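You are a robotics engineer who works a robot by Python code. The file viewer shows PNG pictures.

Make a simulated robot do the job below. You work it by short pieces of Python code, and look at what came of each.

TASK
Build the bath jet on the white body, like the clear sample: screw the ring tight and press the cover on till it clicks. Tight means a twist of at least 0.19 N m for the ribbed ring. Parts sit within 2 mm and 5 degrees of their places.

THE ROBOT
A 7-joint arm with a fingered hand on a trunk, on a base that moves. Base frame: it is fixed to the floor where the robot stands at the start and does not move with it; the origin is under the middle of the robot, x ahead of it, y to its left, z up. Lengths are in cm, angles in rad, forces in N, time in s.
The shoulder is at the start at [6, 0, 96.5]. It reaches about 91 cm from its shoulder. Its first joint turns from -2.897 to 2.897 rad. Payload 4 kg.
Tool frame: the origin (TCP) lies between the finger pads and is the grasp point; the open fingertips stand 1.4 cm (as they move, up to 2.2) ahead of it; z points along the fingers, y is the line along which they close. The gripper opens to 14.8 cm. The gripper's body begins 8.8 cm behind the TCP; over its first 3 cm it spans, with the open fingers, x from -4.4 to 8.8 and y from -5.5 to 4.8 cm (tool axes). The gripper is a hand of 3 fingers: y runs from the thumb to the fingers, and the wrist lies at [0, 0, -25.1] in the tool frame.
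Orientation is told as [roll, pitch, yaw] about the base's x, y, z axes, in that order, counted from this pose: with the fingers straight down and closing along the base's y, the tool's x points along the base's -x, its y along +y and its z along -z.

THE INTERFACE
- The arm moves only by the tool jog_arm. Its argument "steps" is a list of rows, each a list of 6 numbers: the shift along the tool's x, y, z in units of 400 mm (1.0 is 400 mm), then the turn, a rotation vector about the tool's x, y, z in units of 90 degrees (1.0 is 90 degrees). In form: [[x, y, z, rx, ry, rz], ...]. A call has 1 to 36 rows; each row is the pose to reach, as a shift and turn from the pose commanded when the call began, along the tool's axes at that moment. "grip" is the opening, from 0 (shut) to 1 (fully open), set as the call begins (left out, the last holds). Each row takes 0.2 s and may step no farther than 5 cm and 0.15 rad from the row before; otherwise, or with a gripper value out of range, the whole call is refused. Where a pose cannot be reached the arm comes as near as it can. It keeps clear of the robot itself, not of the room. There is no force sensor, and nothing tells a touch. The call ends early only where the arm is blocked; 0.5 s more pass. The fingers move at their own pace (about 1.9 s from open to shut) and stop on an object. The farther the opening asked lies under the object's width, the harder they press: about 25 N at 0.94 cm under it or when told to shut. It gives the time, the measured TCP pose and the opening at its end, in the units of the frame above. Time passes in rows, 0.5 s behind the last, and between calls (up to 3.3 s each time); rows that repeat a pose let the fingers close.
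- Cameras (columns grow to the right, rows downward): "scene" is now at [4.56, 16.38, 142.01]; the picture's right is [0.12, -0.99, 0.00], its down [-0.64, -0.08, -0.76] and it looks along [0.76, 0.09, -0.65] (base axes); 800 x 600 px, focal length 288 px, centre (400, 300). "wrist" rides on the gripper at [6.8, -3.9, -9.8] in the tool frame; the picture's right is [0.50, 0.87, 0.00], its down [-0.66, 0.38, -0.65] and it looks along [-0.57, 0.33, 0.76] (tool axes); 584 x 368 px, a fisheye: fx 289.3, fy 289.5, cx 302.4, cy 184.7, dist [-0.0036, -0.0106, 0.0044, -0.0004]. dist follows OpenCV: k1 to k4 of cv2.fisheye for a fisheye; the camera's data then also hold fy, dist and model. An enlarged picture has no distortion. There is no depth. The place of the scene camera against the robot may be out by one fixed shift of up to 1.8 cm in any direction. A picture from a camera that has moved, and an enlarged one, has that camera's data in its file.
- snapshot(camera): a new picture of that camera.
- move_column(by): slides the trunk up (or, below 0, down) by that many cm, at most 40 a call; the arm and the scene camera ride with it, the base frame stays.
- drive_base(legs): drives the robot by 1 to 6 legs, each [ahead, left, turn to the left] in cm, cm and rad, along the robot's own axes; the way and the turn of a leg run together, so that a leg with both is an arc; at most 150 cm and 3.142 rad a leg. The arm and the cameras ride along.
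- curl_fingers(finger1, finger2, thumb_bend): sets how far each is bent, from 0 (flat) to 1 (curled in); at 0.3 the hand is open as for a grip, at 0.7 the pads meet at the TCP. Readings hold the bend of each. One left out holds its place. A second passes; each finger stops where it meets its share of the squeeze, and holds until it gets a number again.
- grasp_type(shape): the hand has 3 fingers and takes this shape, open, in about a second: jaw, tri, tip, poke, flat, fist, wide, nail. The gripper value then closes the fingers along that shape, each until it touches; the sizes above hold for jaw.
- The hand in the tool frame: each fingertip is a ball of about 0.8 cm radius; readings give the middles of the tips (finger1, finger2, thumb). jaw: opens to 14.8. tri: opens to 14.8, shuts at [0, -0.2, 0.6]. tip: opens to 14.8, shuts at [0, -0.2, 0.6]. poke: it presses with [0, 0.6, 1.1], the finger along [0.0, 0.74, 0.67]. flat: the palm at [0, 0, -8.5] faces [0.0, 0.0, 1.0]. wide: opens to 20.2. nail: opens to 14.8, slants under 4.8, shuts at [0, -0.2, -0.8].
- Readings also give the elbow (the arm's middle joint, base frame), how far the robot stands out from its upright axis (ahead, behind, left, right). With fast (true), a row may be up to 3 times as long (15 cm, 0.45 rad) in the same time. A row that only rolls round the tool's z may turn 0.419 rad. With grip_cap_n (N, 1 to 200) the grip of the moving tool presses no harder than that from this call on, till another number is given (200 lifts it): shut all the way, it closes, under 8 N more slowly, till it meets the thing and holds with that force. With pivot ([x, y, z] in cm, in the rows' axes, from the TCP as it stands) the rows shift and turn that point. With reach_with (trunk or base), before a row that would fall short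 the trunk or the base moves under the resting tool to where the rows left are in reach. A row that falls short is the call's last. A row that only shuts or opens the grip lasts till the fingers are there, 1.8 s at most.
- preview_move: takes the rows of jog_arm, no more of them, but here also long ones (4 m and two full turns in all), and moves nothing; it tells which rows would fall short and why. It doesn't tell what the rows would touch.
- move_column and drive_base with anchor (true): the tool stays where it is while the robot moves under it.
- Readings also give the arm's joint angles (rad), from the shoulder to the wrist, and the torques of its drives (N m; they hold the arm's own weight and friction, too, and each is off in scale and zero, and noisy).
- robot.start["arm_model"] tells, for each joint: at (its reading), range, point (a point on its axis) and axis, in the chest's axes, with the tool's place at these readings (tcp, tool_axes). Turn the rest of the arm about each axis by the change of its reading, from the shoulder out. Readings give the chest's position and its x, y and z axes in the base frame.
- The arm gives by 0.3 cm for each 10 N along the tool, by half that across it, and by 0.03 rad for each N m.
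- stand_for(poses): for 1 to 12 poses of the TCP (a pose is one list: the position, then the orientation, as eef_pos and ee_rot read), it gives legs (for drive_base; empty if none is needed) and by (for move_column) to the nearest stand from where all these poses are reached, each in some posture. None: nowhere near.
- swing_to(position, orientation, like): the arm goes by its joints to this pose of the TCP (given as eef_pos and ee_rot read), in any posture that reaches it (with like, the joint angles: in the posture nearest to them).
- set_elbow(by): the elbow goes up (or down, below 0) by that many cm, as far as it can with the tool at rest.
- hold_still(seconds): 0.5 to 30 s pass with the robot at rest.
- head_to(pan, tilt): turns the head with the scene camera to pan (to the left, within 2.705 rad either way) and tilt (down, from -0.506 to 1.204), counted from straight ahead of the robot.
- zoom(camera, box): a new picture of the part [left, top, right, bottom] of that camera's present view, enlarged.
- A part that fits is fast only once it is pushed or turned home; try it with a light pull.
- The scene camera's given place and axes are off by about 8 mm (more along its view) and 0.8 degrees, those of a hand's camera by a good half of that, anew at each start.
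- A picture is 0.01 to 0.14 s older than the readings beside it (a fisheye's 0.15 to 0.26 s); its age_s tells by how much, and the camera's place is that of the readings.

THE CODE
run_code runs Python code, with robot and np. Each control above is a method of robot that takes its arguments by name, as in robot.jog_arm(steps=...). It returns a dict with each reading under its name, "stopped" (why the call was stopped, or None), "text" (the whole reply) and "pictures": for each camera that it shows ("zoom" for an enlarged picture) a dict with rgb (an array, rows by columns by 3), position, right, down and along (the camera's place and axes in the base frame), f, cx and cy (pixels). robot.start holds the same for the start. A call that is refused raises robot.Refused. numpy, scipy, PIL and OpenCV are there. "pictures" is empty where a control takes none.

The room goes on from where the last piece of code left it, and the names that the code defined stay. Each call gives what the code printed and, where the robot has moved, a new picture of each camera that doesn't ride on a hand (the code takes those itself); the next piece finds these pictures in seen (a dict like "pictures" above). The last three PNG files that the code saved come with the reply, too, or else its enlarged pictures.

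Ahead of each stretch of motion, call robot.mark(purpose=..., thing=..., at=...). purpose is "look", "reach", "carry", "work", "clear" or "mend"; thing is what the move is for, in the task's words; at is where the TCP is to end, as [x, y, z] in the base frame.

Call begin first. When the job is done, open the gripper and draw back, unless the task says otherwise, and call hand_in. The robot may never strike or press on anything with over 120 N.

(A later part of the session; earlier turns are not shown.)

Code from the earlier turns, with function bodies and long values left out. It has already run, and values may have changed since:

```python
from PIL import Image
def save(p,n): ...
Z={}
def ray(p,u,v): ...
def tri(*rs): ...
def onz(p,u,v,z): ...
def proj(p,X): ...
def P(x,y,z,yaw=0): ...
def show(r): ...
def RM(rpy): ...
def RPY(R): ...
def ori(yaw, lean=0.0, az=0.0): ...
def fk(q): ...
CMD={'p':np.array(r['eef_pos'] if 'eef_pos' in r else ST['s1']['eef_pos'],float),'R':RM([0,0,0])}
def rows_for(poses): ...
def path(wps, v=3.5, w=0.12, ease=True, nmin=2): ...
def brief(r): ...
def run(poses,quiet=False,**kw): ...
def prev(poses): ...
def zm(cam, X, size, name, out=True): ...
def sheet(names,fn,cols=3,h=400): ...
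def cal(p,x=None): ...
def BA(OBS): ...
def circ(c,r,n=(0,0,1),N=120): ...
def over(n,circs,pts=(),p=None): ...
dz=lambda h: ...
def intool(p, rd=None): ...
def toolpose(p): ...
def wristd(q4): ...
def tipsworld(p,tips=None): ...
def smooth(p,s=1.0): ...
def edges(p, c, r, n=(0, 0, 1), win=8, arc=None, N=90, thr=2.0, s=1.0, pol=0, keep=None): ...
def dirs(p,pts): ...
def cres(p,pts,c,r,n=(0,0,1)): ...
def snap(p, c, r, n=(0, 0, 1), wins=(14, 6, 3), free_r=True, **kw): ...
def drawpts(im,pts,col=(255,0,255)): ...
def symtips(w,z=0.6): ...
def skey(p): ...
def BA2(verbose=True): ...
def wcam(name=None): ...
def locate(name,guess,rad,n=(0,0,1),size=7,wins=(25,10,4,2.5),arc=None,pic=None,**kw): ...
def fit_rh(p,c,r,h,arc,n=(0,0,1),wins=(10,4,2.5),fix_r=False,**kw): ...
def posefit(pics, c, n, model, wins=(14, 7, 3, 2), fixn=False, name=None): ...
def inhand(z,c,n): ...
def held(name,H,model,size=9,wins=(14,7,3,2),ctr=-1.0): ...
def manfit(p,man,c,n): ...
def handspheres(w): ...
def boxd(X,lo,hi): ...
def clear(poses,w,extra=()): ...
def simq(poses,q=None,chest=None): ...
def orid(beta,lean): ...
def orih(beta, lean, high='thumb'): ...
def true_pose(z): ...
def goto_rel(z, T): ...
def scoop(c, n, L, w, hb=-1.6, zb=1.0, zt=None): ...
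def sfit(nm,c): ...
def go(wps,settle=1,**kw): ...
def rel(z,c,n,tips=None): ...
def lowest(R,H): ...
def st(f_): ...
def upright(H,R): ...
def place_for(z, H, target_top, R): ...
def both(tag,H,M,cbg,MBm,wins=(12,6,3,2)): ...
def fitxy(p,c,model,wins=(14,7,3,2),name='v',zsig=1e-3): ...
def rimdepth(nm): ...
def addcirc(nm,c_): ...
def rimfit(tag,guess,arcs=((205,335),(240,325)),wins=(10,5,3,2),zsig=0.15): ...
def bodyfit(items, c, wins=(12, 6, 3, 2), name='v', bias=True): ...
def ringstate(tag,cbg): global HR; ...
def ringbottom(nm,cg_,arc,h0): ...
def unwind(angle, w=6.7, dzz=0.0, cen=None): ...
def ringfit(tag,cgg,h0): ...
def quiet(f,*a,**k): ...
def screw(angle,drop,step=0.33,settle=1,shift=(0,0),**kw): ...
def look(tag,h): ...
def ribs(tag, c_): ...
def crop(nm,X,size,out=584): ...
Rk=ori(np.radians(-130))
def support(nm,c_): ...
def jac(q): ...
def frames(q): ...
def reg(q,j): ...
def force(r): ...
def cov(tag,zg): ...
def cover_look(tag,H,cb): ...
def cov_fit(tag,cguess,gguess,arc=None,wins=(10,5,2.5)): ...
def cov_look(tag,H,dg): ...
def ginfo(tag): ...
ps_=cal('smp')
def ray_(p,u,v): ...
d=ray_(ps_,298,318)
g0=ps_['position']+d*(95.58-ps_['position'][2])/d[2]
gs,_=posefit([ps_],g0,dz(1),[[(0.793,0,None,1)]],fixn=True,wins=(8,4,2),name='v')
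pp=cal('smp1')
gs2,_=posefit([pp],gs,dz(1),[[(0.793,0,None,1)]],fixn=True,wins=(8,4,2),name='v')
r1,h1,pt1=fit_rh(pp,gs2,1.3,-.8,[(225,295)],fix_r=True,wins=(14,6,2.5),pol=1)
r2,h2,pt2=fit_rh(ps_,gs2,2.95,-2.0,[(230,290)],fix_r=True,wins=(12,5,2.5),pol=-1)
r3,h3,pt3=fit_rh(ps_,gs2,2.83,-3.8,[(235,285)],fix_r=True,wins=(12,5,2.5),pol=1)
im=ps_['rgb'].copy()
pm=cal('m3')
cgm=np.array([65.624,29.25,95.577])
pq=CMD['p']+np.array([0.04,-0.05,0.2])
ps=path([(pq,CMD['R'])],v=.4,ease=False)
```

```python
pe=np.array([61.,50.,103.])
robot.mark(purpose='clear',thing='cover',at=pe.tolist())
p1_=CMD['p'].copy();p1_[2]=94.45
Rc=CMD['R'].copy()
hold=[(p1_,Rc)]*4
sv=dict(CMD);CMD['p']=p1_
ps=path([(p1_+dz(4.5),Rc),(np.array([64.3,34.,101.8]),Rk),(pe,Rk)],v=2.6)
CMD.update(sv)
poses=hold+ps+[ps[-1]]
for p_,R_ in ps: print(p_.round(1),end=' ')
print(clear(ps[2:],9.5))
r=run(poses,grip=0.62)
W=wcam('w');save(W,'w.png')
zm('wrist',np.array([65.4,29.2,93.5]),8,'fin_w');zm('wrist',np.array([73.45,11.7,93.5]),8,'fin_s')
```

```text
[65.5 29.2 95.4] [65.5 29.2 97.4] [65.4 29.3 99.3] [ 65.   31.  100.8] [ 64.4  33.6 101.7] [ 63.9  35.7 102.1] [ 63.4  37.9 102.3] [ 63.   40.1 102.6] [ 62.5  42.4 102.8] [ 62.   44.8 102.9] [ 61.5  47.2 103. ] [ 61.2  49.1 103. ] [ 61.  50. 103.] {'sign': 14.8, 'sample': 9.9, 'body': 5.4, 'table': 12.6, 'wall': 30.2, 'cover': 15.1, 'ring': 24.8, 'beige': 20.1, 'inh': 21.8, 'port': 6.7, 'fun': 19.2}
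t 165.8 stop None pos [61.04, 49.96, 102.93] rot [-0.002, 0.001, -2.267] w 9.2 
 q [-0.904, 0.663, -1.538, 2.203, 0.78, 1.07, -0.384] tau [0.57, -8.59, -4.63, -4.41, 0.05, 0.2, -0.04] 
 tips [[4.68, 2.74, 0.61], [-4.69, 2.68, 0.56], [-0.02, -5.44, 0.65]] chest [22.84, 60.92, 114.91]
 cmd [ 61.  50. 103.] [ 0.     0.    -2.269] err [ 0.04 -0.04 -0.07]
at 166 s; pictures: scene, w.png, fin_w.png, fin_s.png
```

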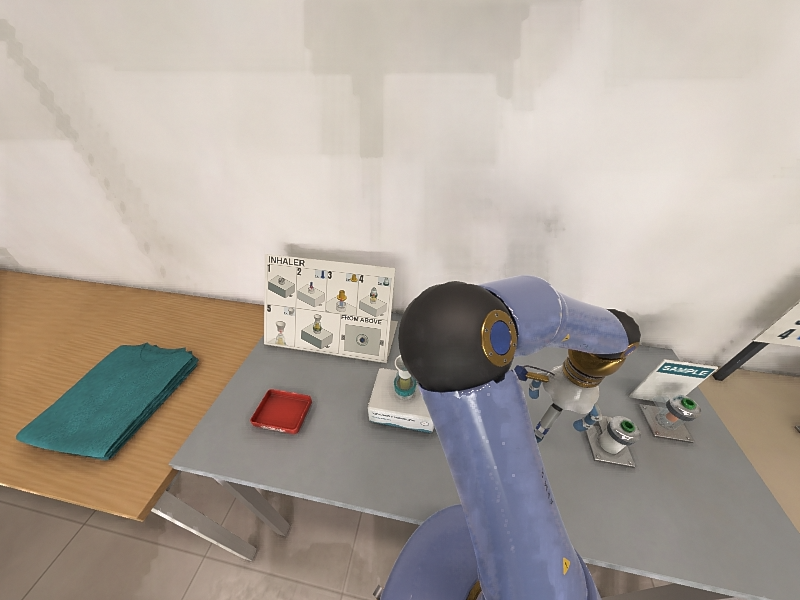

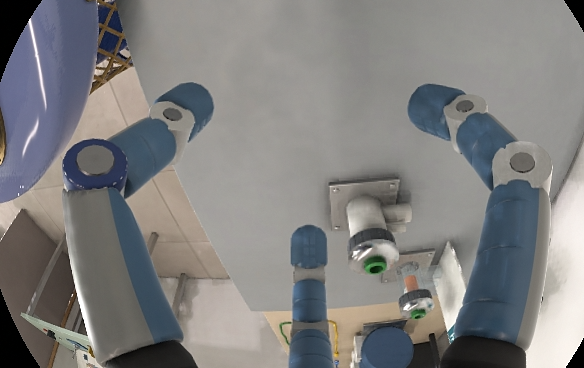

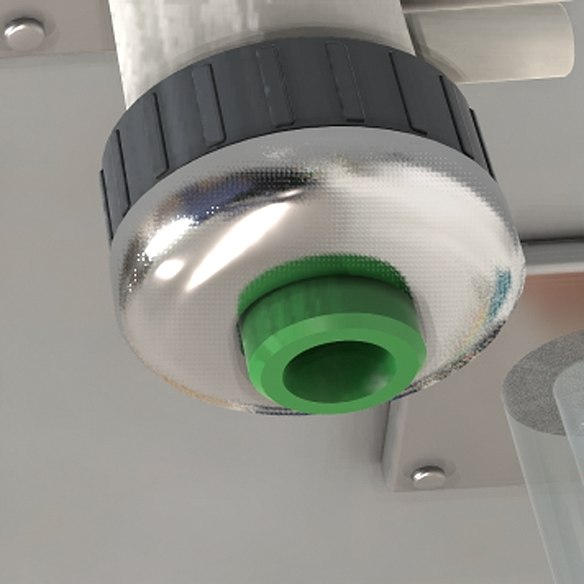

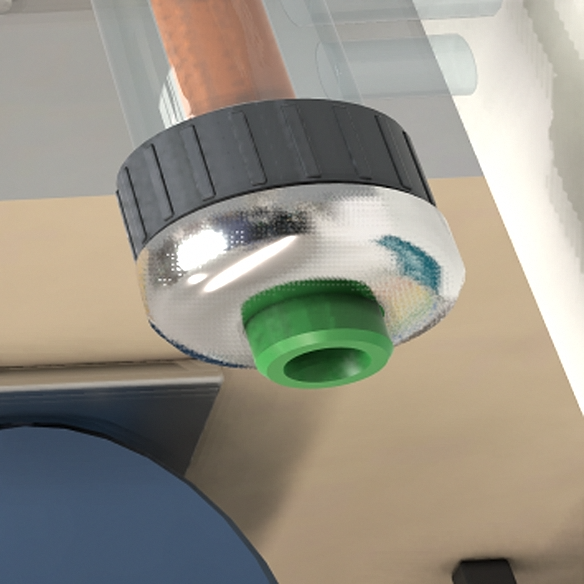

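```python
def meas(tag,uv,arc):
    p=cal(tag);d=ray_(p,*uv);g0=p['position']+d*(95.58-p['position'][2])/d[2]
    g,_=posefit([p],g0,dz(1),[[(0.793,0,None,1)]],fixn=True,wins=(8,4,2),name='v')
    im=Z['v']['rgb'].copy()
    for r_,h_,pol in ((1.3,-.8,1),(2.95,-2.05,-1),(2.83,-3.78,1)):
        _,h,pt=fit_rh(p,g,r_,h_,[arc],fix_r=True,wins=(9,4,2.5),pol=pol);drawpts(im,pt);drawpts(im,proj(p,circ(g+dz(h),r_,dz(1),50)),(0,255,255))
    return im
a=meas('fin_w',(336,372),(235,290));b=meas('fin_s',(326,364),(225,285))
sheet([a,b],'a.png',cols=2,h=584)
zm('scene',np.array([65.4,29.2,91.]),16,'fs1',out=False);zm('scene',np.array([73.45,11.7,91.]),16,'fs2',out=False)
sheet(['fs1','fs2'],'b.png',cols=2,h=500)
S=robot.snapshot(camera='scene')['pictures']['scene']
sheet([Z['S0']['rgb'],S['rgb']],'c.png',cols=2,h=600)
```

```text
fit [65.51  29.487 95.511] axis [0. 0. 1.] tilt deg 0.0 med 0.09
r 1.3 h -0.752 rms 0.2 14
r 2.95 h -2.026 rms 0.24 15
r 2.83 h -3.759 rms 0.16 15
fit [73.452 11.781 95.399] axis [0. 0. 1.] tilt deg 0.0 med 0.08
r 1.3 h -0.964 rms 0.0 1
r 2.95 h -2.072 rms 0.06 12
r 2.83 h -3.79 rms 0.15 13
at 166 s; pictures: a.png, b.png, c.png
```

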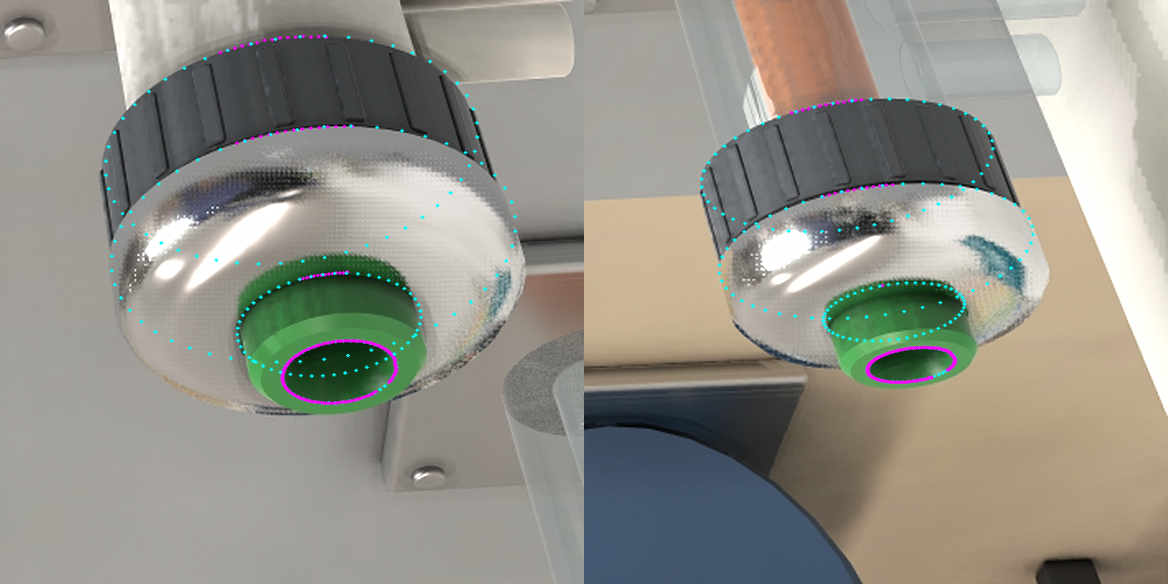

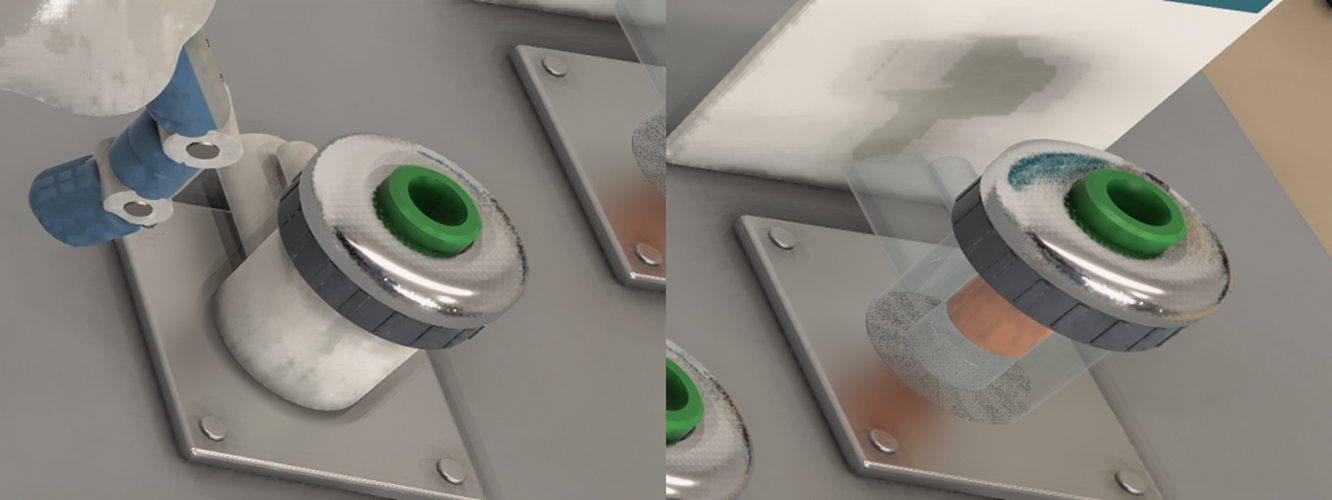

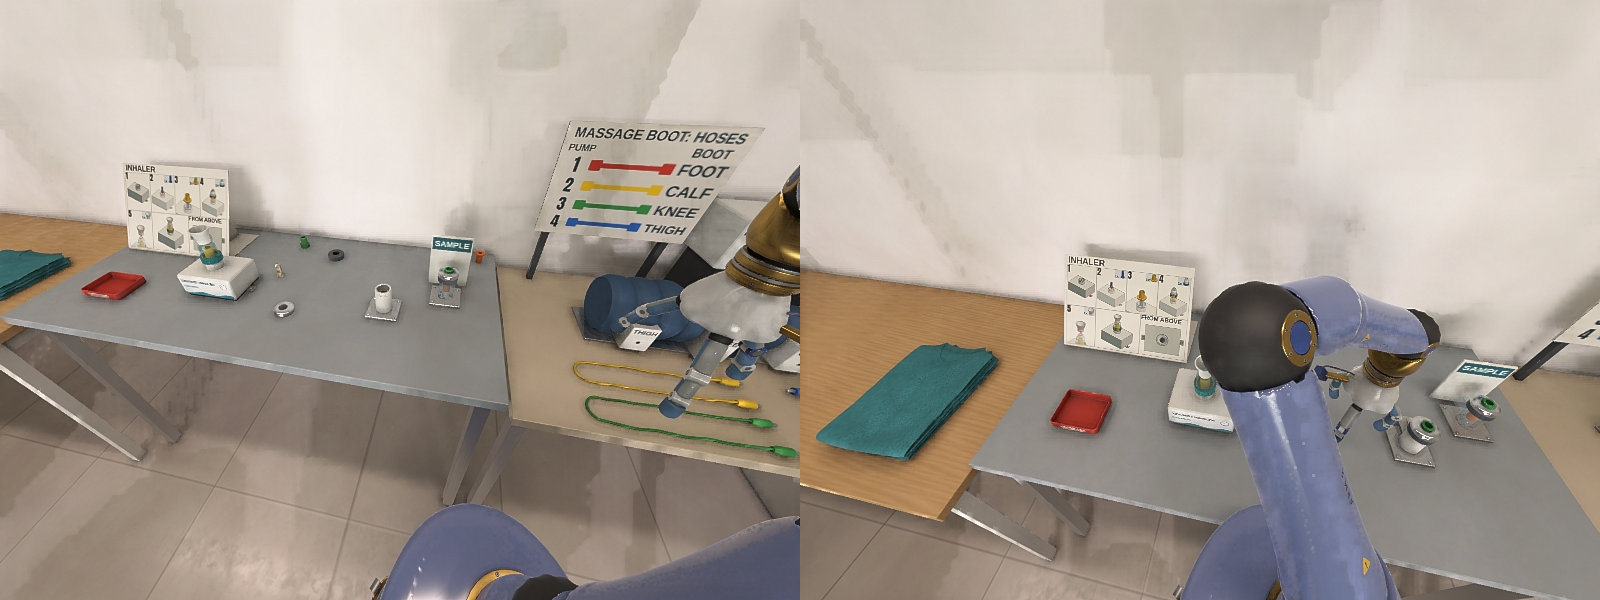

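Request:
hand_in()

```text
Handed in.
```

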